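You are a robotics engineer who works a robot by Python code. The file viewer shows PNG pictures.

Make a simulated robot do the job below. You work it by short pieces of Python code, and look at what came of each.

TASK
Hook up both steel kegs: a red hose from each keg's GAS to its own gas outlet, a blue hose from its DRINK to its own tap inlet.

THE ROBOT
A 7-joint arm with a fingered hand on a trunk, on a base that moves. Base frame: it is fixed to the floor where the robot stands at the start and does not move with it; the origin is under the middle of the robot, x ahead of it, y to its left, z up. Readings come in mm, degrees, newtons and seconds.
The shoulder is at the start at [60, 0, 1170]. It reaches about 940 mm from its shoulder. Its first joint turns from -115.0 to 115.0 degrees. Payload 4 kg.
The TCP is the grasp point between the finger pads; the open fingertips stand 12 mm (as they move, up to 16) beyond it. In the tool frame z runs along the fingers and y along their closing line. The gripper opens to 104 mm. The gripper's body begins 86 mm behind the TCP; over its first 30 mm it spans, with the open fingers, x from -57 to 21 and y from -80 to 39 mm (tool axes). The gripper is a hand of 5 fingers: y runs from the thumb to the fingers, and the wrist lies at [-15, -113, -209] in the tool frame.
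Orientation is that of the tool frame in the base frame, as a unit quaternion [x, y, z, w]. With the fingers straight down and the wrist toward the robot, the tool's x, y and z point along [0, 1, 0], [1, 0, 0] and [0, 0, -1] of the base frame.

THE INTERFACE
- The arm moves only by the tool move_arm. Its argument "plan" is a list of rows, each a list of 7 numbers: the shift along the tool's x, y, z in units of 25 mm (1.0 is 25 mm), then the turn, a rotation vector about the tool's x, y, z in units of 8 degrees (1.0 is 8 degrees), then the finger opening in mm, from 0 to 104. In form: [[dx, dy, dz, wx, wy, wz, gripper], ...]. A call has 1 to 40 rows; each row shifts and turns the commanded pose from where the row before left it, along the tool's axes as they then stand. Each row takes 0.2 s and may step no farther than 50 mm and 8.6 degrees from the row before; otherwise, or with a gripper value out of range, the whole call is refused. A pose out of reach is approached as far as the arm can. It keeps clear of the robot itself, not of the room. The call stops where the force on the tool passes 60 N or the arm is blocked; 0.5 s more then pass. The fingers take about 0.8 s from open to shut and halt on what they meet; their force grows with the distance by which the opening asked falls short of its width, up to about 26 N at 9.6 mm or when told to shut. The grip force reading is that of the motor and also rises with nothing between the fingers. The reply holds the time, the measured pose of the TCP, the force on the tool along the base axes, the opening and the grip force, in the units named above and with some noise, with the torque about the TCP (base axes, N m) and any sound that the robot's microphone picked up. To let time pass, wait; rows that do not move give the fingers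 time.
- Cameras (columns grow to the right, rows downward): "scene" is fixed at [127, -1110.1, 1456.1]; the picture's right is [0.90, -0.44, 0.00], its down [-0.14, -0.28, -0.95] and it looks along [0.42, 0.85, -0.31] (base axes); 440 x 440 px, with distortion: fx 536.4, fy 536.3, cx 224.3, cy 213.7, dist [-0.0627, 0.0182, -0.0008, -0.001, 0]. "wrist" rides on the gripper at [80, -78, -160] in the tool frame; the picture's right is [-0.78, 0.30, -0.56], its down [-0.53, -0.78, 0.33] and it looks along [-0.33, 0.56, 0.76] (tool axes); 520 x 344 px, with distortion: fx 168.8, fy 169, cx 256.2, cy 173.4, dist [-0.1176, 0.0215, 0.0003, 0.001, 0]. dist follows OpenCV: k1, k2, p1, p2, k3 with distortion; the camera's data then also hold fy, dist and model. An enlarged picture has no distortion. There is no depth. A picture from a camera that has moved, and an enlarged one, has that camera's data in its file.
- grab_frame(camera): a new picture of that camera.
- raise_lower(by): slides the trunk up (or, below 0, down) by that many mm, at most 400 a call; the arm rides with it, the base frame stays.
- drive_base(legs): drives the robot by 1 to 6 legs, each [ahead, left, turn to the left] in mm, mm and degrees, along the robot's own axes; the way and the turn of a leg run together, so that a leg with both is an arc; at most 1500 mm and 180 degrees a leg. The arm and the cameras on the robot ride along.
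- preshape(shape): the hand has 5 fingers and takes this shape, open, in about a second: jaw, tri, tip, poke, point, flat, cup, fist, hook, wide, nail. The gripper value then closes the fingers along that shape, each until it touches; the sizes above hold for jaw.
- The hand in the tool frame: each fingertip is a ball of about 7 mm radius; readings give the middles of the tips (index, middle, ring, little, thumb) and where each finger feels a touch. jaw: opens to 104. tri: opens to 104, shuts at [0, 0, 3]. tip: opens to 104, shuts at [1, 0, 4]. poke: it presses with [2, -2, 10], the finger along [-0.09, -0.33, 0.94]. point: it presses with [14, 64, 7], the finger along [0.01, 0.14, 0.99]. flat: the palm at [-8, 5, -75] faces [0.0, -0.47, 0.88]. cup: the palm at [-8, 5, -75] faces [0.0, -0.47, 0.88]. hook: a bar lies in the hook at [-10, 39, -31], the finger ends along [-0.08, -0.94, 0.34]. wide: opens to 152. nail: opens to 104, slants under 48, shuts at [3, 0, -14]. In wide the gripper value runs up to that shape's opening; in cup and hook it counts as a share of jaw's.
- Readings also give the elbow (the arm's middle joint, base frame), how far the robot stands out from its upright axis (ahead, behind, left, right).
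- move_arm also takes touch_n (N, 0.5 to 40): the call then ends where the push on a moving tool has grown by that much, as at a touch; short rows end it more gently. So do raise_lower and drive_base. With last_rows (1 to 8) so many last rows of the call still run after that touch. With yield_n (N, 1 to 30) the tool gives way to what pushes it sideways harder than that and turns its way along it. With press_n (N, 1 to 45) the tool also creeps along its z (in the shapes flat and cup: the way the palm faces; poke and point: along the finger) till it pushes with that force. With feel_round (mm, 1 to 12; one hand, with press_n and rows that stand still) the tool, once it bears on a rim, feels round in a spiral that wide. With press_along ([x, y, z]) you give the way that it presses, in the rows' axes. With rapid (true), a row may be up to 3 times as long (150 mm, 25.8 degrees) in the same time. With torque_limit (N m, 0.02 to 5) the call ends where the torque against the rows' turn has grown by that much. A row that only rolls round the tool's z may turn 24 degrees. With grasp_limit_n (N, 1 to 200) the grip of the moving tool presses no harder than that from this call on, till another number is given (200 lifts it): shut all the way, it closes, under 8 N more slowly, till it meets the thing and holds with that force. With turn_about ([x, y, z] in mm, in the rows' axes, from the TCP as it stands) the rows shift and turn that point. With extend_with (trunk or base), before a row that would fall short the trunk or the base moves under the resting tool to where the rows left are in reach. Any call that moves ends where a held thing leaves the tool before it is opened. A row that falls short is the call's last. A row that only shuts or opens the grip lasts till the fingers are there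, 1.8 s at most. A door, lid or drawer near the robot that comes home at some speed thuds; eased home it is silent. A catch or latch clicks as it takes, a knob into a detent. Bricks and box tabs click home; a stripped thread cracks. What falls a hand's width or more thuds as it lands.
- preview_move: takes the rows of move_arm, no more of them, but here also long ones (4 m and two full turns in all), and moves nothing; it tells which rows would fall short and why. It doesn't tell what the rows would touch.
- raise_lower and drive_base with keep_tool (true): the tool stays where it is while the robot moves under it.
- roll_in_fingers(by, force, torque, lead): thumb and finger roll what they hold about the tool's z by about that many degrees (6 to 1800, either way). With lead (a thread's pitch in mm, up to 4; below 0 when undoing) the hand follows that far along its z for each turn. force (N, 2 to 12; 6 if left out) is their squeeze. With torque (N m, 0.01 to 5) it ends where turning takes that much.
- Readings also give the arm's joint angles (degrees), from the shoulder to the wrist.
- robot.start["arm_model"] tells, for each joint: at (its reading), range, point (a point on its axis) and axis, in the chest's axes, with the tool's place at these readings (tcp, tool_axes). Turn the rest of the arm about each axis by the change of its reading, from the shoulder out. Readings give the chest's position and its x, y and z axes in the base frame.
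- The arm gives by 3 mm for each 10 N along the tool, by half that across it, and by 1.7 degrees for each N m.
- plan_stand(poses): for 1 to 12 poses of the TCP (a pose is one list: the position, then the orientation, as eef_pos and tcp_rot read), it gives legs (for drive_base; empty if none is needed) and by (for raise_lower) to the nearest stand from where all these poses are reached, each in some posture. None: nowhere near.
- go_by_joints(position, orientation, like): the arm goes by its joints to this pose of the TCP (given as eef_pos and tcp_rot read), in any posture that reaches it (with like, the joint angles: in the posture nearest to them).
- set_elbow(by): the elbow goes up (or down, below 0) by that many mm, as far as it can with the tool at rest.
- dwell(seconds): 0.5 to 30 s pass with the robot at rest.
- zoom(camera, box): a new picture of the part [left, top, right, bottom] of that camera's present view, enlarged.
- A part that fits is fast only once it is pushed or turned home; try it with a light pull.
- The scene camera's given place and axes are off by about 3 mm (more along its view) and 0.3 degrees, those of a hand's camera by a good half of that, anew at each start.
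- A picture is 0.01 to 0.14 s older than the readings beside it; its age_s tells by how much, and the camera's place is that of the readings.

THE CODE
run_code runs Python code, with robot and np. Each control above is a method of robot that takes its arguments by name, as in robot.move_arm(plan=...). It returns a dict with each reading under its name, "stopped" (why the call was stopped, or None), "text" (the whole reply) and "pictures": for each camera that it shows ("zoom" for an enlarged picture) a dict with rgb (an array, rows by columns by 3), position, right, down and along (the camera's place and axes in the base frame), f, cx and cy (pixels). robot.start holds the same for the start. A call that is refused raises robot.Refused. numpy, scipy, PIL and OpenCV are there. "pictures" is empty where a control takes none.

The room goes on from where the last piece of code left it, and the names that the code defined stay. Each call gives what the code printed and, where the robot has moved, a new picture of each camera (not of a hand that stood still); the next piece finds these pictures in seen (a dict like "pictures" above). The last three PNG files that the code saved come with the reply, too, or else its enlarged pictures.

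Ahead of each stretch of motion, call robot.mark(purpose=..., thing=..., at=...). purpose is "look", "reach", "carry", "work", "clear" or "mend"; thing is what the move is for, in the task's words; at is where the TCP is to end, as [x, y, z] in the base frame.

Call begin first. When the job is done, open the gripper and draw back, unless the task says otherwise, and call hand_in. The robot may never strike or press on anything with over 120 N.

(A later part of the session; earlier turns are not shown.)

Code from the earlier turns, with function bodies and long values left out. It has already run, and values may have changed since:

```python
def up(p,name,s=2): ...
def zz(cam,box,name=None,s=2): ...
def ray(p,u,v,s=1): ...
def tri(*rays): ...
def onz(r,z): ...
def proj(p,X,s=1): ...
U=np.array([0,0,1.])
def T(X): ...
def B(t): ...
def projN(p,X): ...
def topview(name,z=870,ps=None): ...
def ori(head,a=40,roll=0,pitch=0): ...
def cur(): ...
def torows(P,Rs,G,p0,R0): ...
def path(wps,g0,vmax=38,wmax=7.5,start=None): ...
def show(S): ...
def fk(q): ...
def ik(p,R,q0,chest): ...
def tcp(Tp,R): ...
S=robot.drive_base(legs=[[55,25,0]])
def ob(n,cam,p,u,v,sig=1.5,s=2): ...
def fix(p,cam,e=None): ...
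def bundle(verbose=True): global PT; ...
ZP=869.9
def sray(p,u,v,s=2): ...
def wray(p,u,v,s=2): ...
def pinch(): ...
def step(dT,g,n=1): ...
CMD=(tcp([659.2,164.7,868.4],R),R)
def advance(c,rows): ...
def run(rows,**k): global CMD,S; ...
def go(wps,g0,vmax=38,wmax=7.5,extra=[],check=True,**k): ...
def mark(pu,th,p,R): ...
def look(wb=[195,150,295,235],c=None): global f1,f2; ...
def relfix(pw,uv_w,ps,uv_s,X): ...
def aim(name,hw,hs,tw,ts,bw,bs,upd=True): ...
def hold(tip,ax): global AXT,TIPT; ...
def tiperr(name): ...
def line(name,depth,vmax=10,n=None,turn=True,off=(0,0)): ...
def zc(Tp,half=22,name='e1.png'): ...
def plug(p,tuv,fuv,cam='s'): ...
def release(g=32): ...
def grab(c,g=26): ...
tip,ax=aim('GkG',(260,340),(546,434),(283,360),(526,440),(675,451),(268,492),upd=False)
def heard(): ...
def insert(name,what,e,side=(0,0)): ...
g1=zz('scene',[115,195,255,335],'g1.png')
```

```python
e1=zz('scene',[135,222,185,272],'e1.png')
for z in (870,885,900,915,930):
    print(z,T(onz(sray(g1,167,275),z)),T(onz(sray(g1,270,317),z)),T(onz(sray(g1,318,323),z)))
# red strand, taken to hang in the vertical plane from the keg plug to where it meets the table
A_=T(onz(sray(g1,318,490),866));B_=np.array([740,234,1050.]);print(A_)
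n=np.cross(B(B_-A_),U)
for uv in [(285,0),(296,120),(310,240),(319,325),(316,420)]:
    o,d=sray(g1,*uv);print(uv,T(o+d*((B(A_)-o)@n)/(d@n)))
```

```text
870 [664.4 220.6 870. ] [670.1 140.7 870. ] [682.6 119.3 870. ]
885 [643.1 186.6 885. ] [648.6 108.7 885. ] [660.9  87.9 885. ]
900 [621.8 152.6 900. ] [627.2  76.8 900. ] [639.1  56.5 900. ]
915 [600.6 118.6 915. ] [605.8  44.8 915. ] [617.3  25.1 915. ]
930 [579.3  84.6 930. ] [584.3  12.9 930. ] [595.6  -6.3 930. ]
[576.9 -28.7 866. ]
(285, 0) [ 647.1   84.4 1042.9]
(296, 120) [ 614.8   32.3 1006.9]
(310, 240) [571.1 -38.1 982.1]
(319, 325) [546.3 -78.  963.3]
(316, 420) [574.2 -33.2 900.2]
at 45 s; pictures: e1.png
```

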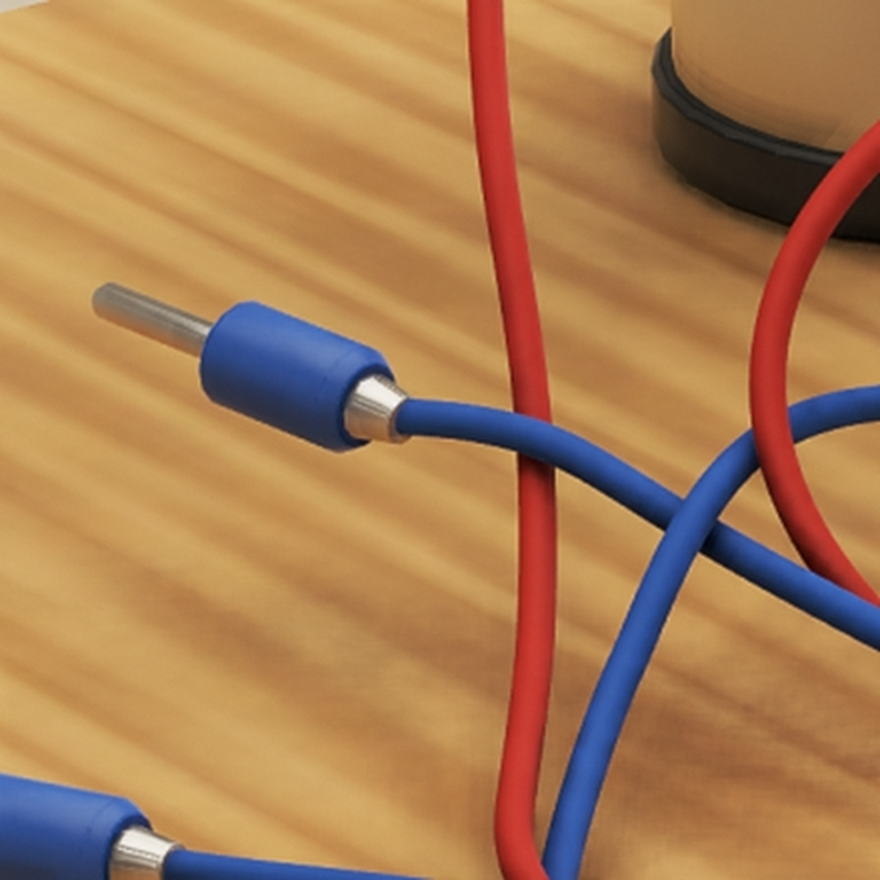

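```python
p,Rr=release()
R=ori(100,40,10)
mark('reach','blue hose plug',[610,80,910],R)
go([(p+[-22,0,36],Rr,32),([690,170,1100],ori(35,35),34),([600,70,985],R,34)],32,vmax=34)
f1=zz('wrist',[180,150,330,280],'f1.png');e1=zz('scene',[135,222,185,272],'e1.png')
```

```text
stop None | T [ 802.7  235.7 1083.9] F(T) [-0.1  0.1  0.2] tq [-0.01, -0.01, 0.01] w 33.0 gf 0.0 
  q [-48.1, 69.7, -5.2, 25.0, 139.6, -87.8, -42.7] elbow [ 391.4  174.1 1287.8] chest z 1169.0 {}
  pinch [ 804.6  236.3 1080.8] meas-cmd [-2.5  0.6  3.2] [ 0.2 -0.2  0.6]
stop None | T [598.9  67.7 988.1] F(T) [-0.4  0.  -0.2] tq [0.01, -0.01, -0.01] w 34.4 gf 0.1 
  q [41.0, 57.3, 51.6, 113.2, -101.0, -16.9, 74.9] elbow [ 282.5 -250.4 1359.9] chest z 1170.3 {}
  pinch [598.3  70.2 985.3] meas-cmd [-1.7  0.1  0.3] [ 0.2 -0.3  0.5]
at 52 s; pictures: scene, wrist, f1.png, e1.png
```

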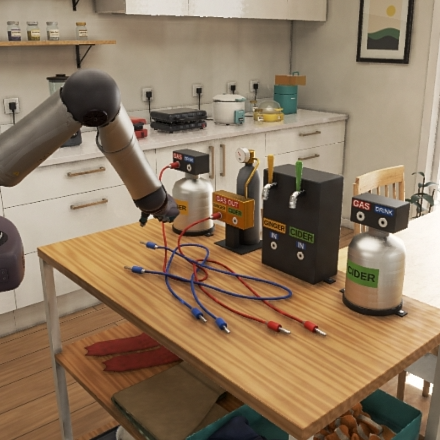

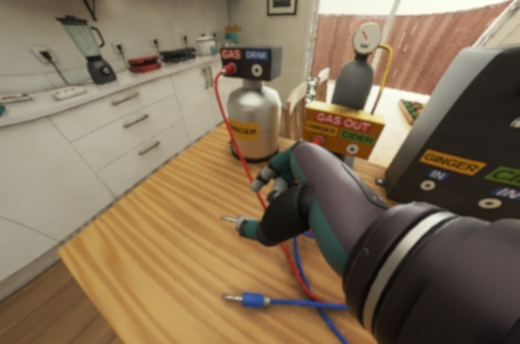

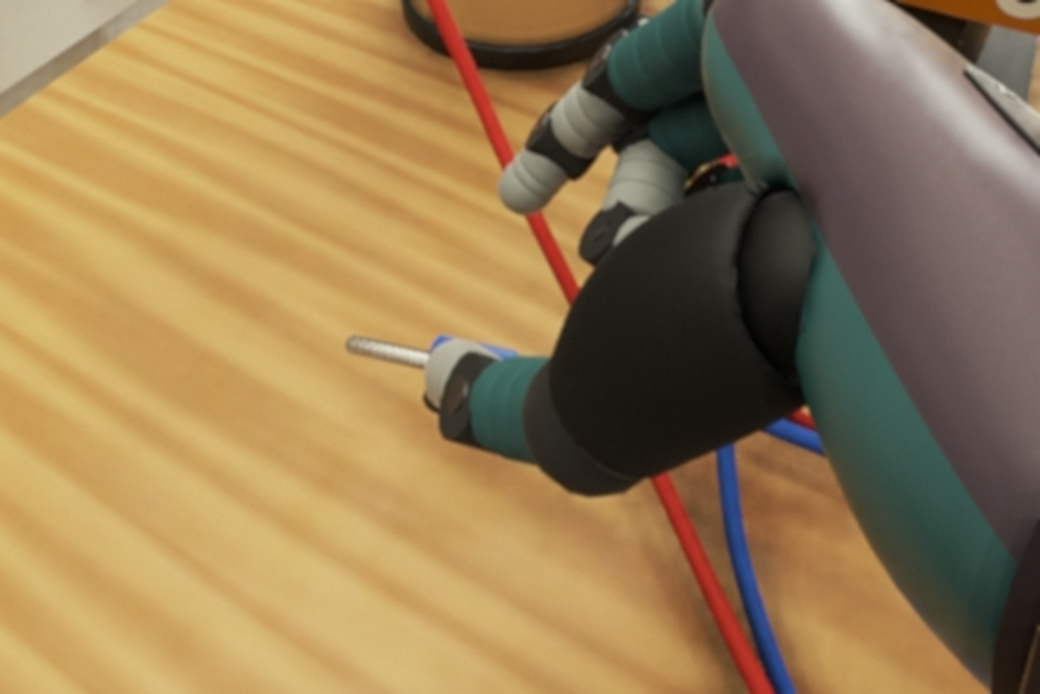

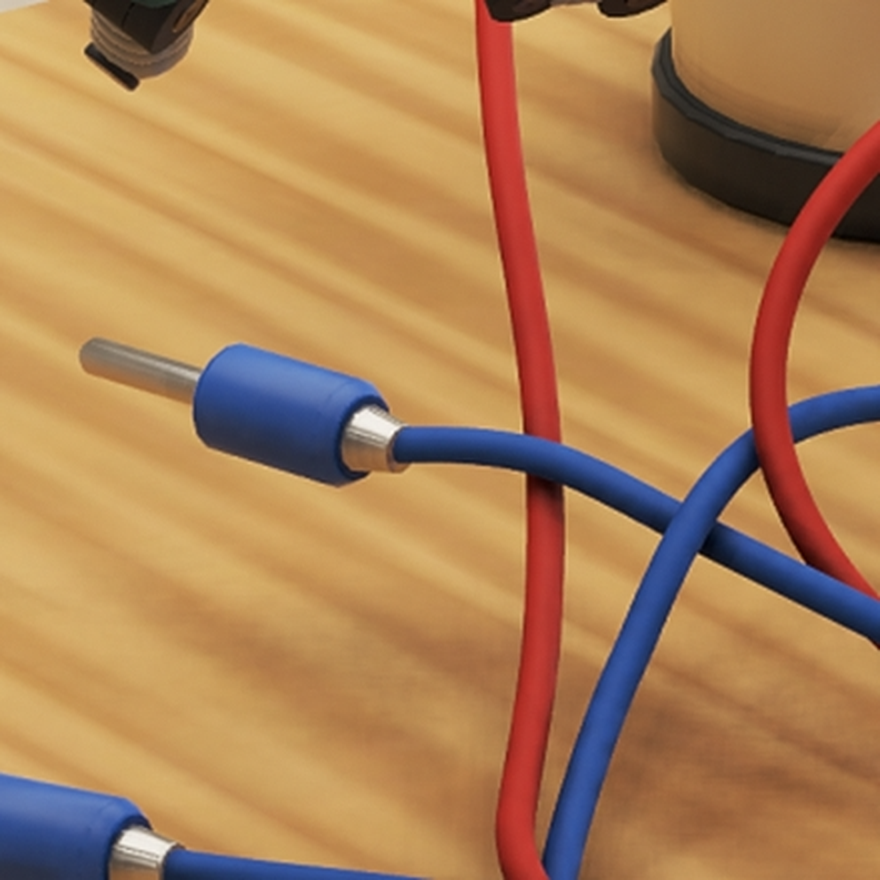

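```python
def plug3(pw,tw,bw,ps,ts,bs):
    t,e=tri(wray(pw,*tw),sray(ps,*ts))
    ax=np.cross(np.cross(wray(pw,*tw)[1],wray(pw,*bw)[1]),np.cross(sray(ps,*ts)[1],sray(ps,*bs)[1]));ax/=np.linalg.norm(ax)
    o,d=sray(ps,*bs);f_=tri((t,ax),(o,d))[0];ax*=np.sign(ax@(t-f_));aT=T(ax)
    hd=np.degrees(np.arctan2(aT[1],aT[0]));pt=np.degrees(np.arcsin(aT[2]))
    print('tip',T(t),e,'len %.1f head %.1f pitch %.1f'%(np.linalg.norm(t-f_),hd,pt),'centre',T(t-42*ax));return T(t-42*ax),hd,pt
c,hd,pt=plug3(f1,(356,345),(428,358),e1,(96,355),(403,445))
def curve3(pw,W,ps,Sx):
    Wd=np.array([np.interp(np.linspace(0,len(W)-1,200),range(len(W)),np.array(W)[:,i]) for i in (0,1)]).T
    rw=[wray(pw,*q) for q in Wd]
    for q in Sx:
        r=sray(ps,*q);res=[tri(r,x) for x in rw];k=np.argmin([np.linalg.norm(np.cross(x[0]-r[0],r[1])) for x in res]);print(q,T(res[k][0]),res[k][1])
curve3(f1,[(437,0),(505,155),(572,295),(662,480),(762,690)],e1,[(495,50),(510,200),(535,350),(544,460),(540,650),(515,830)])
```

```text
tip [605.8 131.7 899.9] [0.2, 0.2] len 62.6 head 107.6 pitch 2.7 centre [618.4  91.7 897.9]
(495, 50) [671.6 110.4 942.9] [0.1, 0.1]
(510, 200) [658.5  88.8 925.8] [0.0, 0.0]
(535, 350) [651.1  72.6 906.2] [0.0, 0.0]
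(544, 460) [640.5  55.9 894.9] [0.0, 0.0]
(540, 650) [613.7  20.4 880.8] [0.0, 0.0]
(515, 830) [581.1 -18.5 872.8] [0.0, 0.0]
at 52 s; pictures: none, as the robot has not moved
```

```python
t=tri(wray(f1,356,345),sray(e1,96,355))[0];o,d=sray(e1,403,445);s0=(t-o)@d;h=np.sqrt(66**2-np.linalg.norm(o+s0*d-t)**2)
for s_ in (s0-h,s0+h):
    f_=o+s_*d;aT=T((t-f_)/66);print(T(f_),np.degrees(np.arctan2(aT[1],aT[0])),np.degrees(np.arcsin(aT[2])),T(t)-42*aT)
R=ori(104,35,32,-1);c=np.array([616.5,91,897.])
up_=T(R.apply([0,0,-1]))*0.3+T(R.apply([np.sin(np.radians(35)),0,-np.cos(np.radians(35))]))*0.7
go([(c+up_*35,R,38),(c+up_*3,R,38)],34,vmax=18)
look([195,160,295,245]);e1=zz('scene',[135,222,185,272],'e1.png')
```

```text
[621.6  67.6 899. ] 103.85097514035488 0.7829879469130193 [615.8  90.9 899.3]
[664.1 131.  869. ] 179.2547525513816 27.929201827246654 [642.9 131.2 880.2]
stop None | T [613.   88.6 903. ] F(T) [ 0.4 -0.  -0.1] tq [-0.02, -0.02, -0.01] w 37.2 gf 0.0 
  q [41.2, 82.7, 48.2, 109.2, -76.1, -29.8, 12.9] elbow [ 310.7 -290.9 1211.8] chest z 1169.9 {}
  pinch [613.4  91.  900.1] meas-cmd [-1.8  0.8  0.7] [ 0.5 -0.3  0.4]
at 54 s; pictures: scene, wrist, f1.png, f2.png, e1.png
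```

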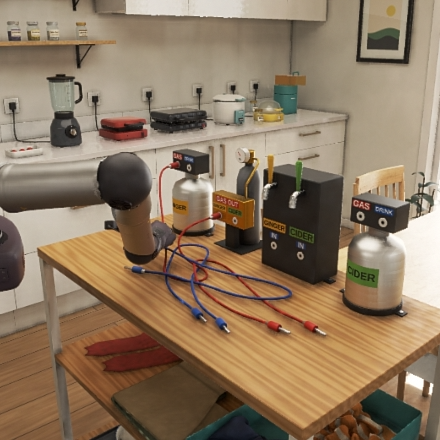

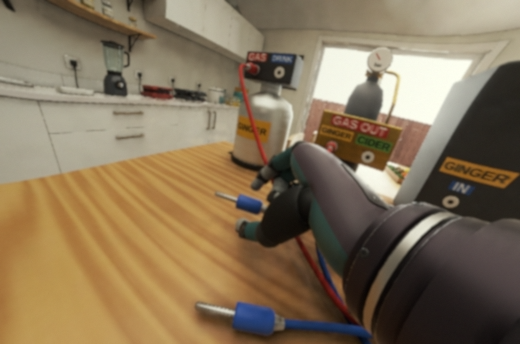

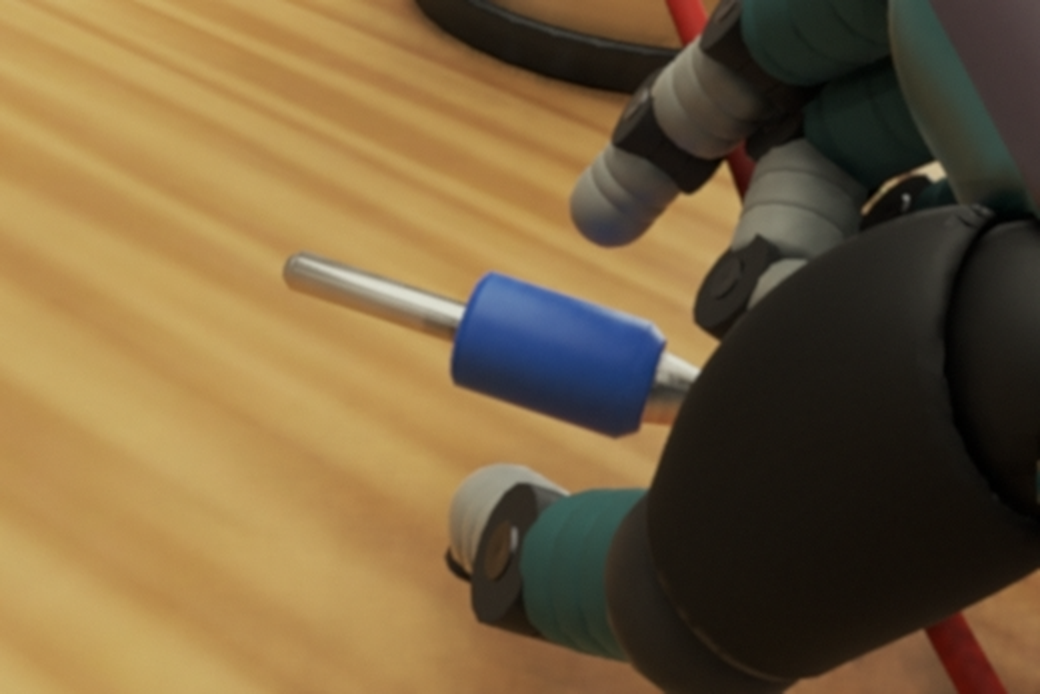

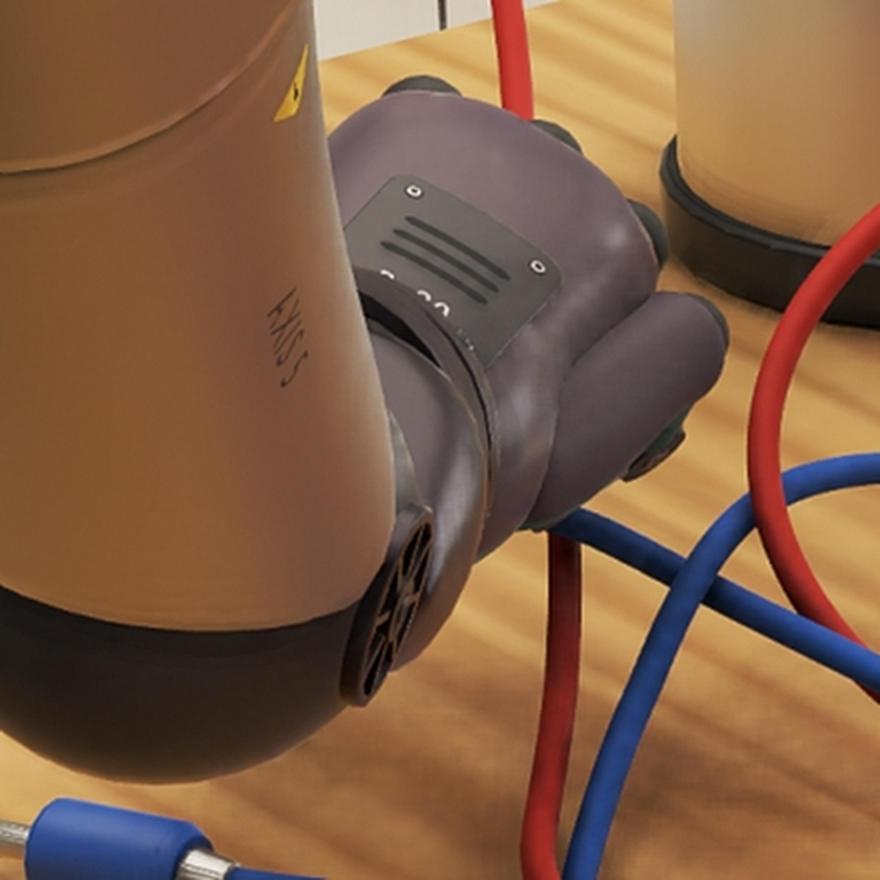

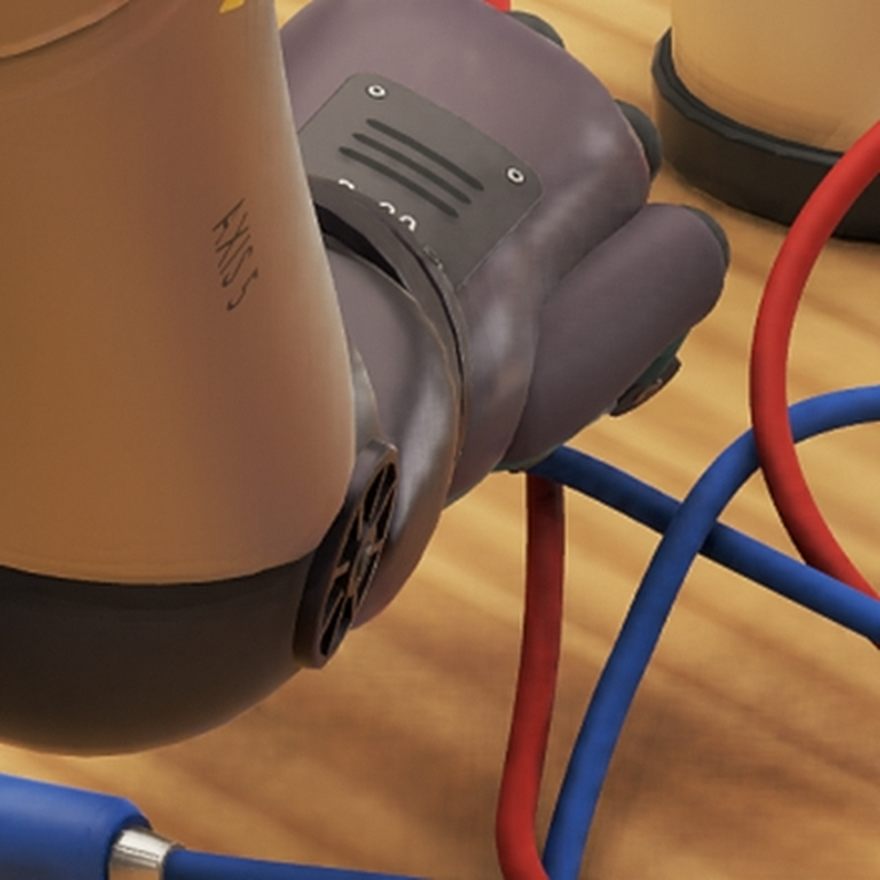

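```python
q=fix(f1,'w')
for X in ([605.8,131.7,899.9],[615.8,90.9,899.3],[621.6,67.6,899]): print(proj(q,B(X),2))
for uv in [(300,272),(557,355),(680,392)]:
    o,d=wray(f1,*uv);print([T(o+d*s_) for s_ in (175,185,195)])
print(T(o),S['fingertips'])
fw=f1
```

```text
[312.5 269.7]
[571.3 352.6]
[727.5 402. ]
[array([580.7, 114.6, 918.1]), array([587.4, 119.8, 912.8]), array([594.1, 125. , 907.6])]
[array([595.3,  83.8, 912.8]), array([602.9,  87.2, 907.3]), array([610.5,  90.7, 901.7])]
[array([600.7,  68.2, 911.9]), array([608.6,  70.8, 906.3]), array([616.5,  73.3, 900.7])]
[ 462.9   23.4 1009.9] [[-0.3, 26.7, 3.9], [-8.5, -2.9, -47.3], [-25.2, -7.0, -55.7], [-36.8, -9.5, -61.5], [-0.5, -26.8, 3.3]]
at 54 s; pictures: none, as the robot has not moved
```

```python
ok=grab([615,92.5,897.6],g=28)
print(S['touch'] if 'touch' in S else None)
sock=T(PT['GkD']);Rk=ori(0,35,0,-6)
wp=[([618,104,950],ori(96,35,28),0),([665,155,1055],ori(45,35,10),0),(sock-[88,0,0],ori(5,35,0,-5),0),(sock-[57,0,0],Rk,0)]
if ok:
    mark('carry','blue hose plug to the GINGER keg DRINK',sock-[57,0,0],Rk)
    go(wp,0,vmax=24)
look();g1=zz('scene',[115,195,255,335],'g1.png')
```

```text
stop None | T [615.2  89.4 899.1] F(T) [ 0.6 -0.5  0.2] tq [-0.01, -0.02, 0.02] w 18.5 gf 25.7 
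  q [40.7, 83.2, 48.1, 108.7, -75.8, -29.8, 12.5] elbow [ 316.2 -292.7 1211.1] chest z 1169.9 {'touch': [[0.8, 8.9, 3.0], None, None, None, [0.8, -8.6, 2.0]]}
  pinch [615.6  91.8 896.2] meas-cmd [-1.2  0.2 -0.8] [ 0.5 -0.3  0.4]
[[0.8, 8.9, 3.0], None, None, None, [0.8, -8.6, 2.0]]
stop stopped in row 17: the held thing left the tool; the commanded pose is now the measured one | T [ 701.1  169.  1078.2] F(T) [0.4 0.3 0.7] tq [0.01, 0.02, 0.03] w 0.9 gf 0.2 
  q [-11.3, 48.9, 52.5, 89.1, 86.9, -77.9, -20.4] elbow [ 382.3  -22.8 1400.4] chest z 1169.1 {}
  pinch [ 703.   170.2 1075.2] meas-cmd [0. 0. 0.] [0. 0. 0.]
at 59 s; pictures: scene, wrist, f1.png, f2.png, g1.png
```

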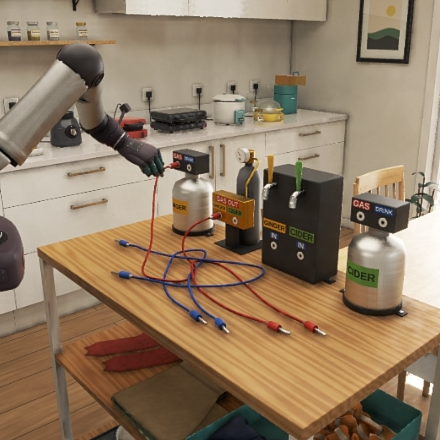

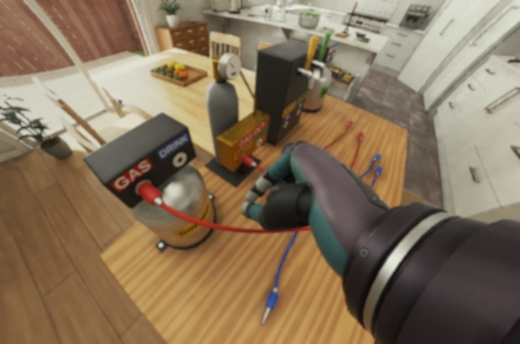

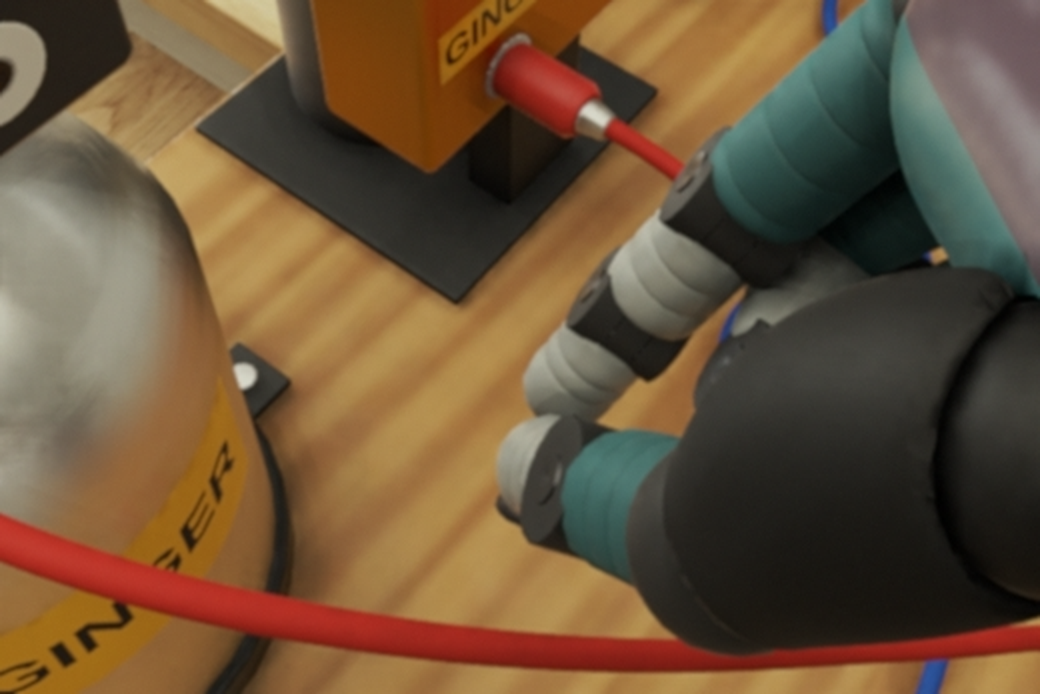

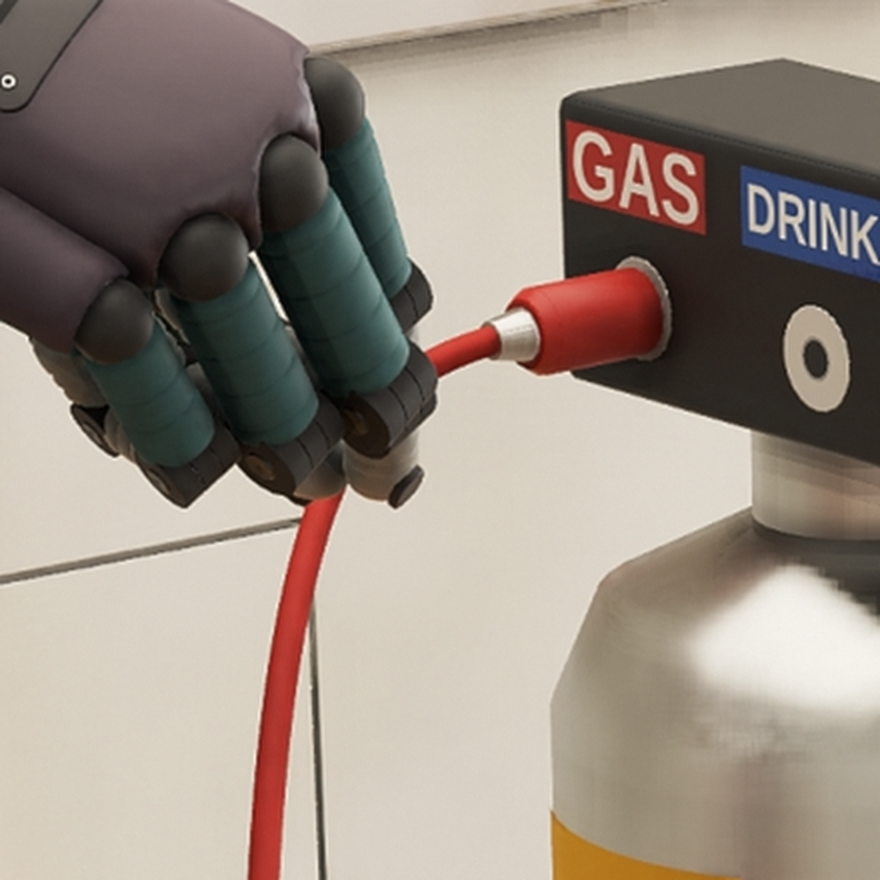

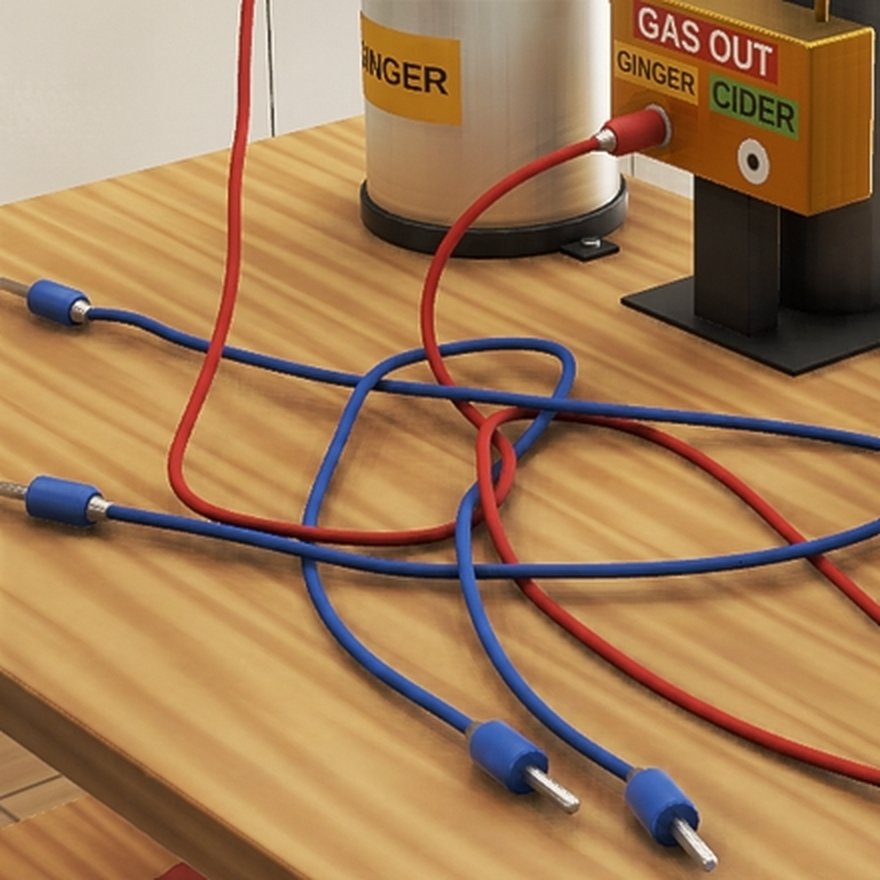

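```python
e1=zz('scene',[105,225,155,285],'e1.png')
f1=zz('wrist',[215,230,345,335],'f1.png')
topview('top.png')
```

```text
at 59 s; pictures: e1.png, f1.png, top.png
```

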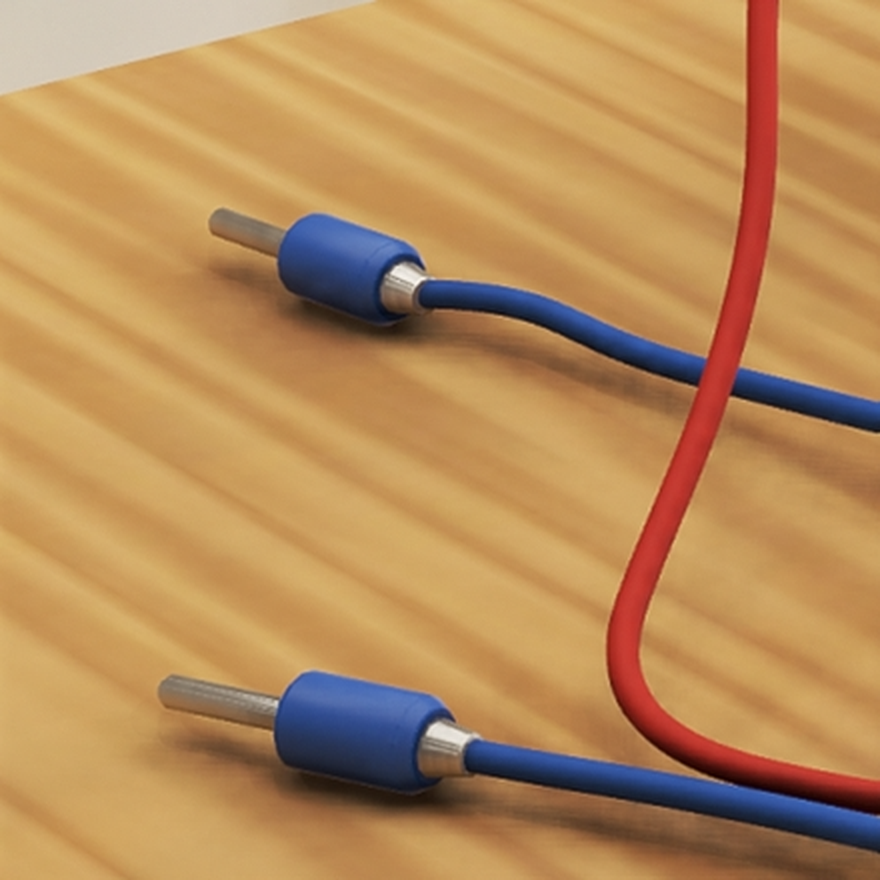

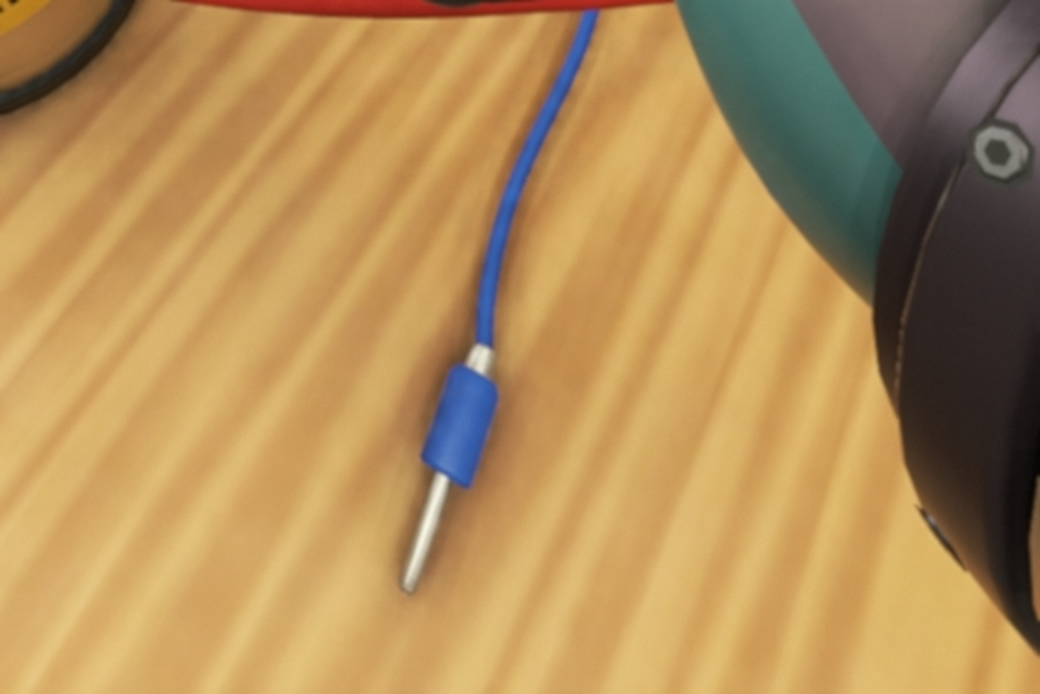

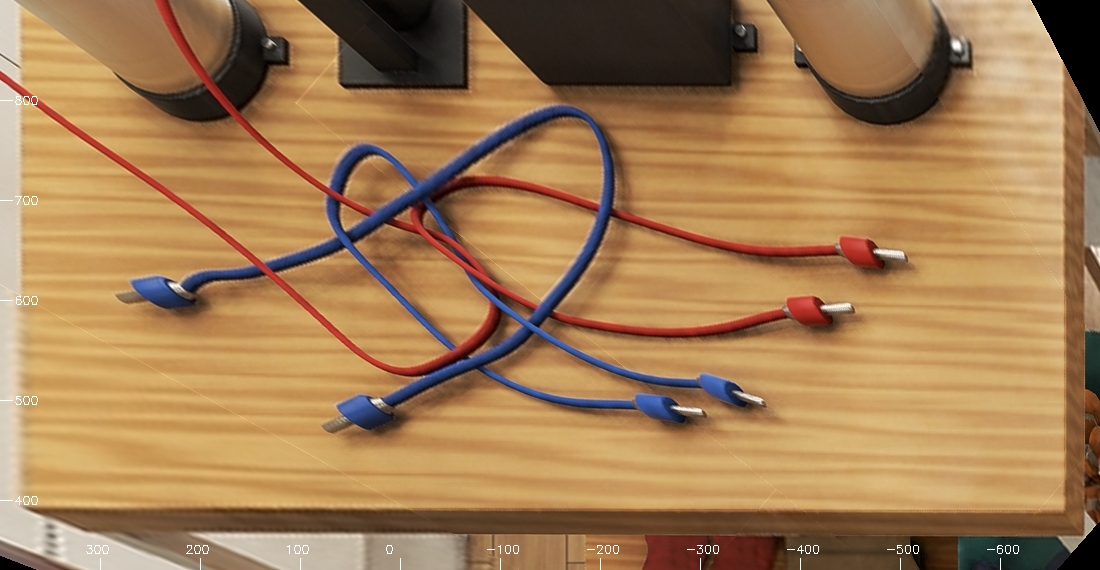

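```python
c,hd,pt=plug3(f1,(409,583),(483,346),e1,(222,221),(427,293))
cA,hdA=plug(e1,(174,692),(475,757))
f3=zz('wrist',[130,160,350,270],'f3.png');g2=zz('scene',[120,160,200,290],'g2.png')
```

```text
tip [597.9 263.7 870.4] [0.2, 0.2] len 63.2 head 100.1 pitch 0.7 centre [605.3 222.4 869.9]
len 64.9 head 113.3 [486.   24.3 869.9]
at 59 s; pictures: f3.png, g2.png
```

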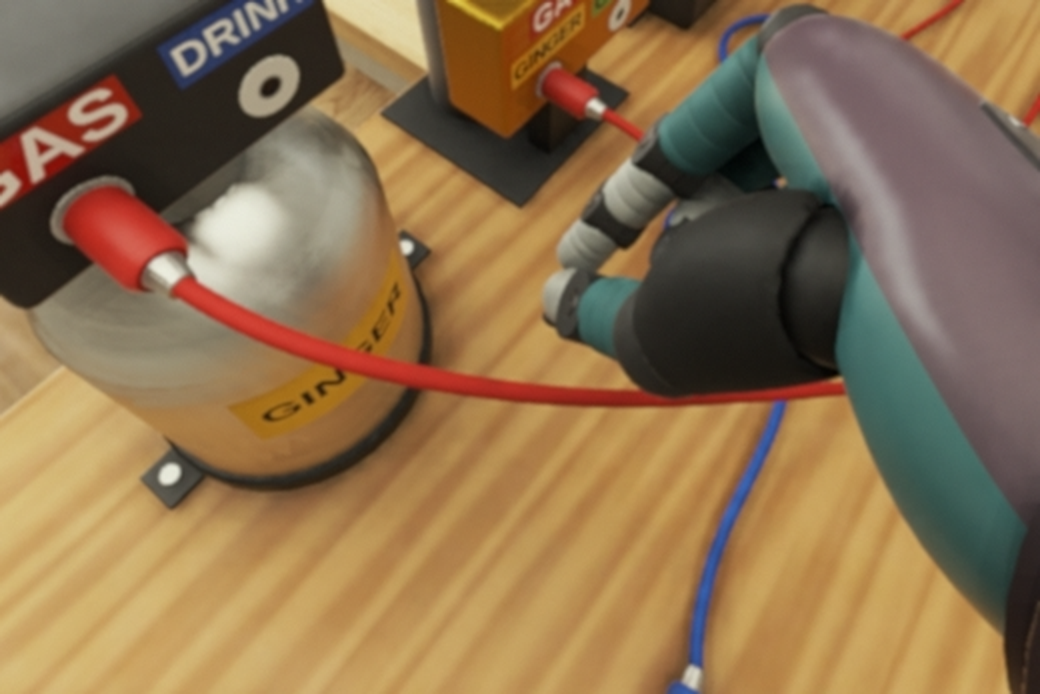

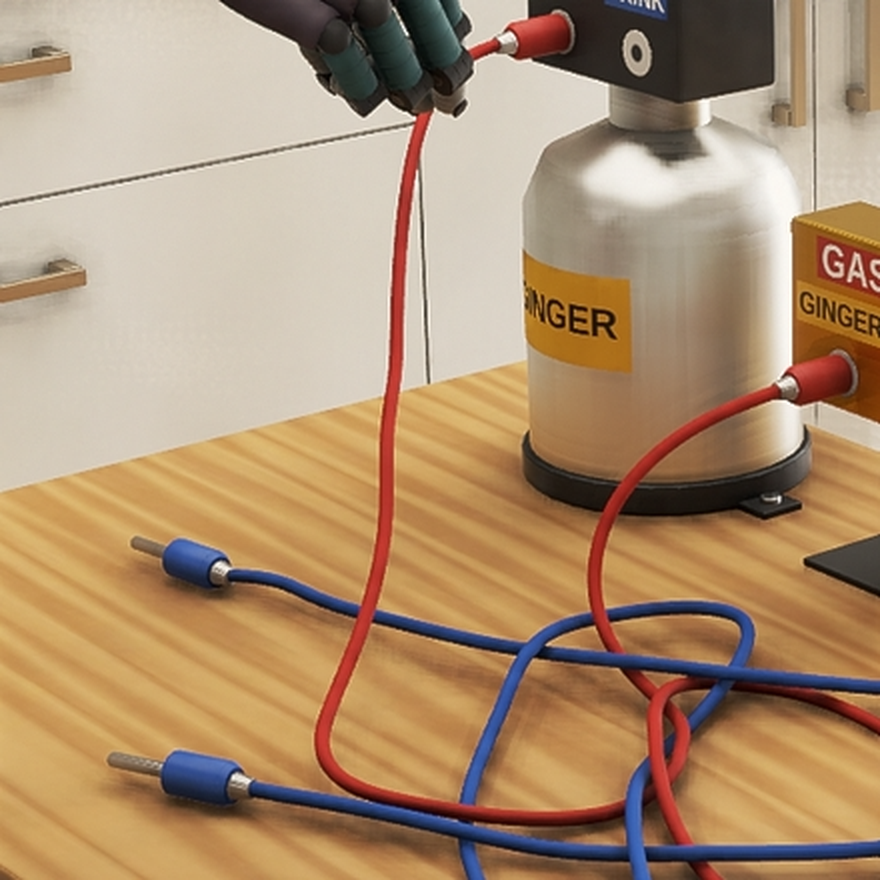

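```python
curve3(f3,[(182,286),(260,332),(350,362),(450,383),(550,393),(650,398),(750,394),(835,389)],g2,[(485,48),(422,125),(405,200),(396,300),(389,420),(385,500),(376,590)])
print(T(onz(sray(g2,323,750),872)),T(onz(sray(g2,345,670),885)))
for a_ in (25,32,40):
    R=ori(100,a_);print(a_,[T(tcp(c,R)+R.apply(x)) for x in ([-50,50,-40],[-55,55,-85],[-58,0,-110],[-45,-50,-150],[-15,-113,-209],[15,55,-85])])
```

```text
(485, 48) [ 776.7  232.7 1076.4] [0.1, 0.1]
(422, 125) [ 724.8  209.8 1053.1] [0.0, 0.0]
(405, 200) [ 697.3  184.7 1028.6] [0.0, 0.0]
(396, 300) [667.6 150.6 996.5] [0.1, 0.1]
(389, 420) [633.9 108.7 960.4] [0.1, 0.1]
(385, 500) [616.1  85.3 935.7] [1.2, 1.2]
(376, 590) [607.5  71.8 903.3] [6.8, 6.8]
[533.   12.2 872. ] [567.3  47.5 885. ]
25 [array([666.3, 168.2, 888.3]), array([675.3, 145.9, 927. ]), array([623.5, 123.2, 948.4]), array([575.1, 109.5, 990.1]), array([ 512.7,  100.8, 1056.3]), array([664.3, 208.4, 956.6])]
32 [array([666.6, 166.5, 880.4]), array([676.4, 139.7, 915.9]), array([625. , 114.6, 935.5]), array([577.5,  95.9, 976.3]), array([ 516.5,   79.2, 1042.3]), array([666.1, 198.1, 953. ])]
40 [array([666.8, 165.7, 871.1]), array([677.4, 134.3, 902.4]), array([626.4, 106.6, 919.6]), array([579.9,  82.4, 958.6]), array([ 520.5,   56.8, 1023.1]), array([668.1, 187.1, 947.4])]
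at 59 s; pictures: none, as the robot has not moved
```

```python
c=np.array([605.3,222.6,869.9]);R=ori(100,27)
mark('mend','fallen blue hose plug',c,R)
go([([640,210,1060],ori(45,30),20),([585,255,980],ori(88,27),34),(c+[-8,14,40],R,34),(c+[0,0,4],R,32)],1,vmax=30)
look();g2=zz('scene',[100,160,200,290],'g2.png')
```

```text
stop None | T [607.3 220.7 877.4] F(T) [0.5 0.5 0.3] tq [0.0, -0.01, 0.0] w 30.8 gf 0.0 
  q [11.2, 70.1, 51.5, 106.0, 33.9, -20.3, -52.2] elbow [ 410.8 -153.  1288.9] chest z 1170.0 {}
  pinch [606.3 222.4 874.2] meas-cmd [ 1.  -0.2  0.3] [-0.  -0.1 -0.2]
at 64 s; pictures: scene, wrist, f1.png, f2.png, g2.png
```

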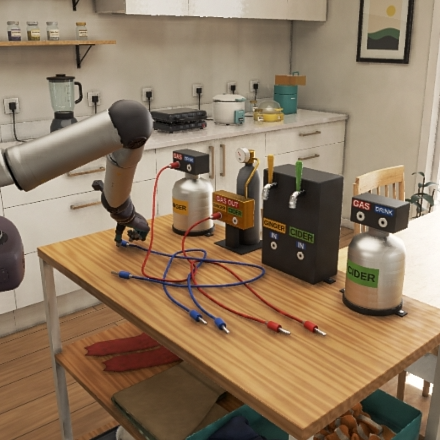

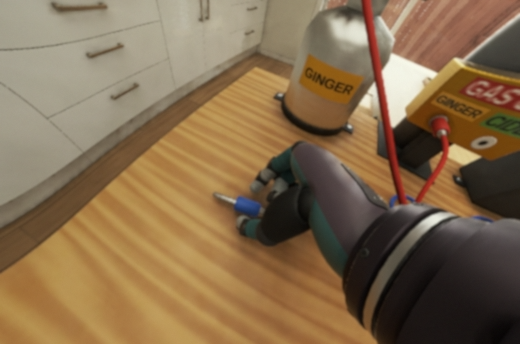

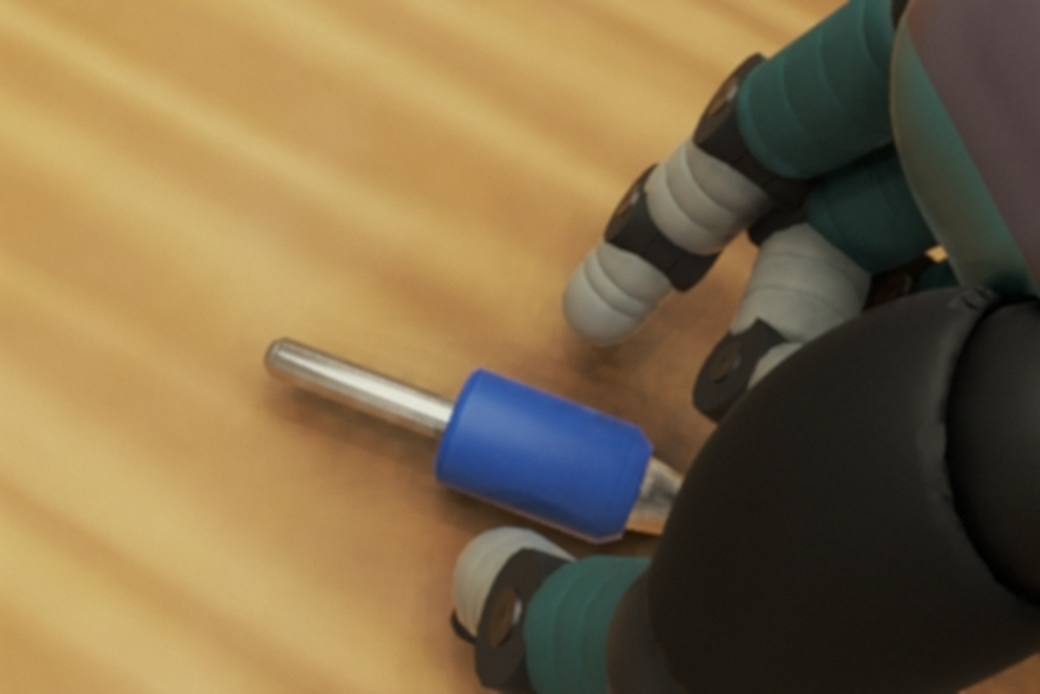

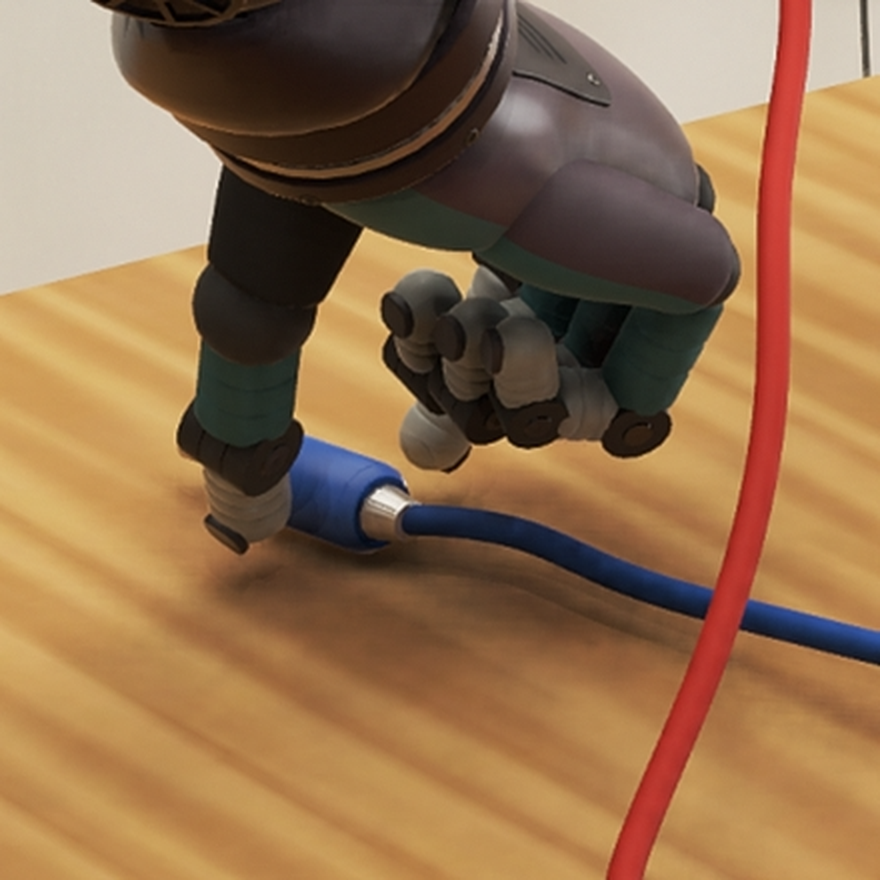

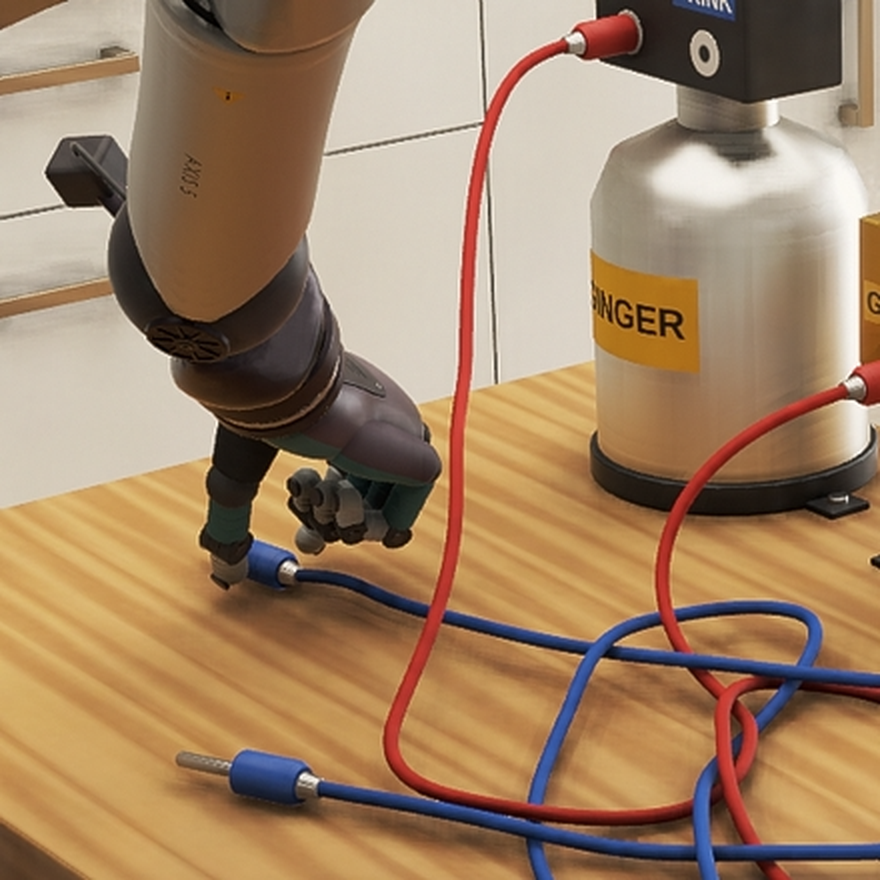

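```python
tp=T(onz(wray(f1,283,360),ZP));cc=T(onz(wray(f1,543,455),ZP));print(tp,cc,np.degrees(np.arctan2(*(tp-cc)[1::-1])))
def grab(c,g=26):
    d=np.array(c)+[0,0,0.2]-pinch()
    run(step(d*0.6,g+2)+step(d*0.4,g)+[[0,0,0,0,0,0,0]]*2)
    print(S['fingertips'][0],S['fingertips'][4])
    return 9<S['gripper_width']<16 and S['gripper_force']>20
print(grab((cc+c)/2));look()
```

```text
[598.  263.6 869.9] [604.6 222.8 869.9] 99.2348075572604
stop None | T [606.1 219.5 873.2] F(T) [ 0.1  0.1 -0.4] tq [0.01, 0.0, 0.05] w 12.4 gf 25.9 
  q [11.4, 71.0, 51.6, 106.1, 33.0, -20.8, -52.1] elbow [ 415.4 -152.4 1282.2] chest z 1170.0 {'touch': [[1.1, 8.9, 4.2], None, None, None, [0.3, -8.1, 2.2]]}
  pinch [605.1 221.2 870. ] meas-cmd [ 1.1 -1.6  0.2] [-0.  -0.1 -0.2]
[0.4, 12.7, 4.4] [0.1, -12.4, 1.9]
True
at 66 s; pictures: scene, wrist, f1.png, f2.png
```

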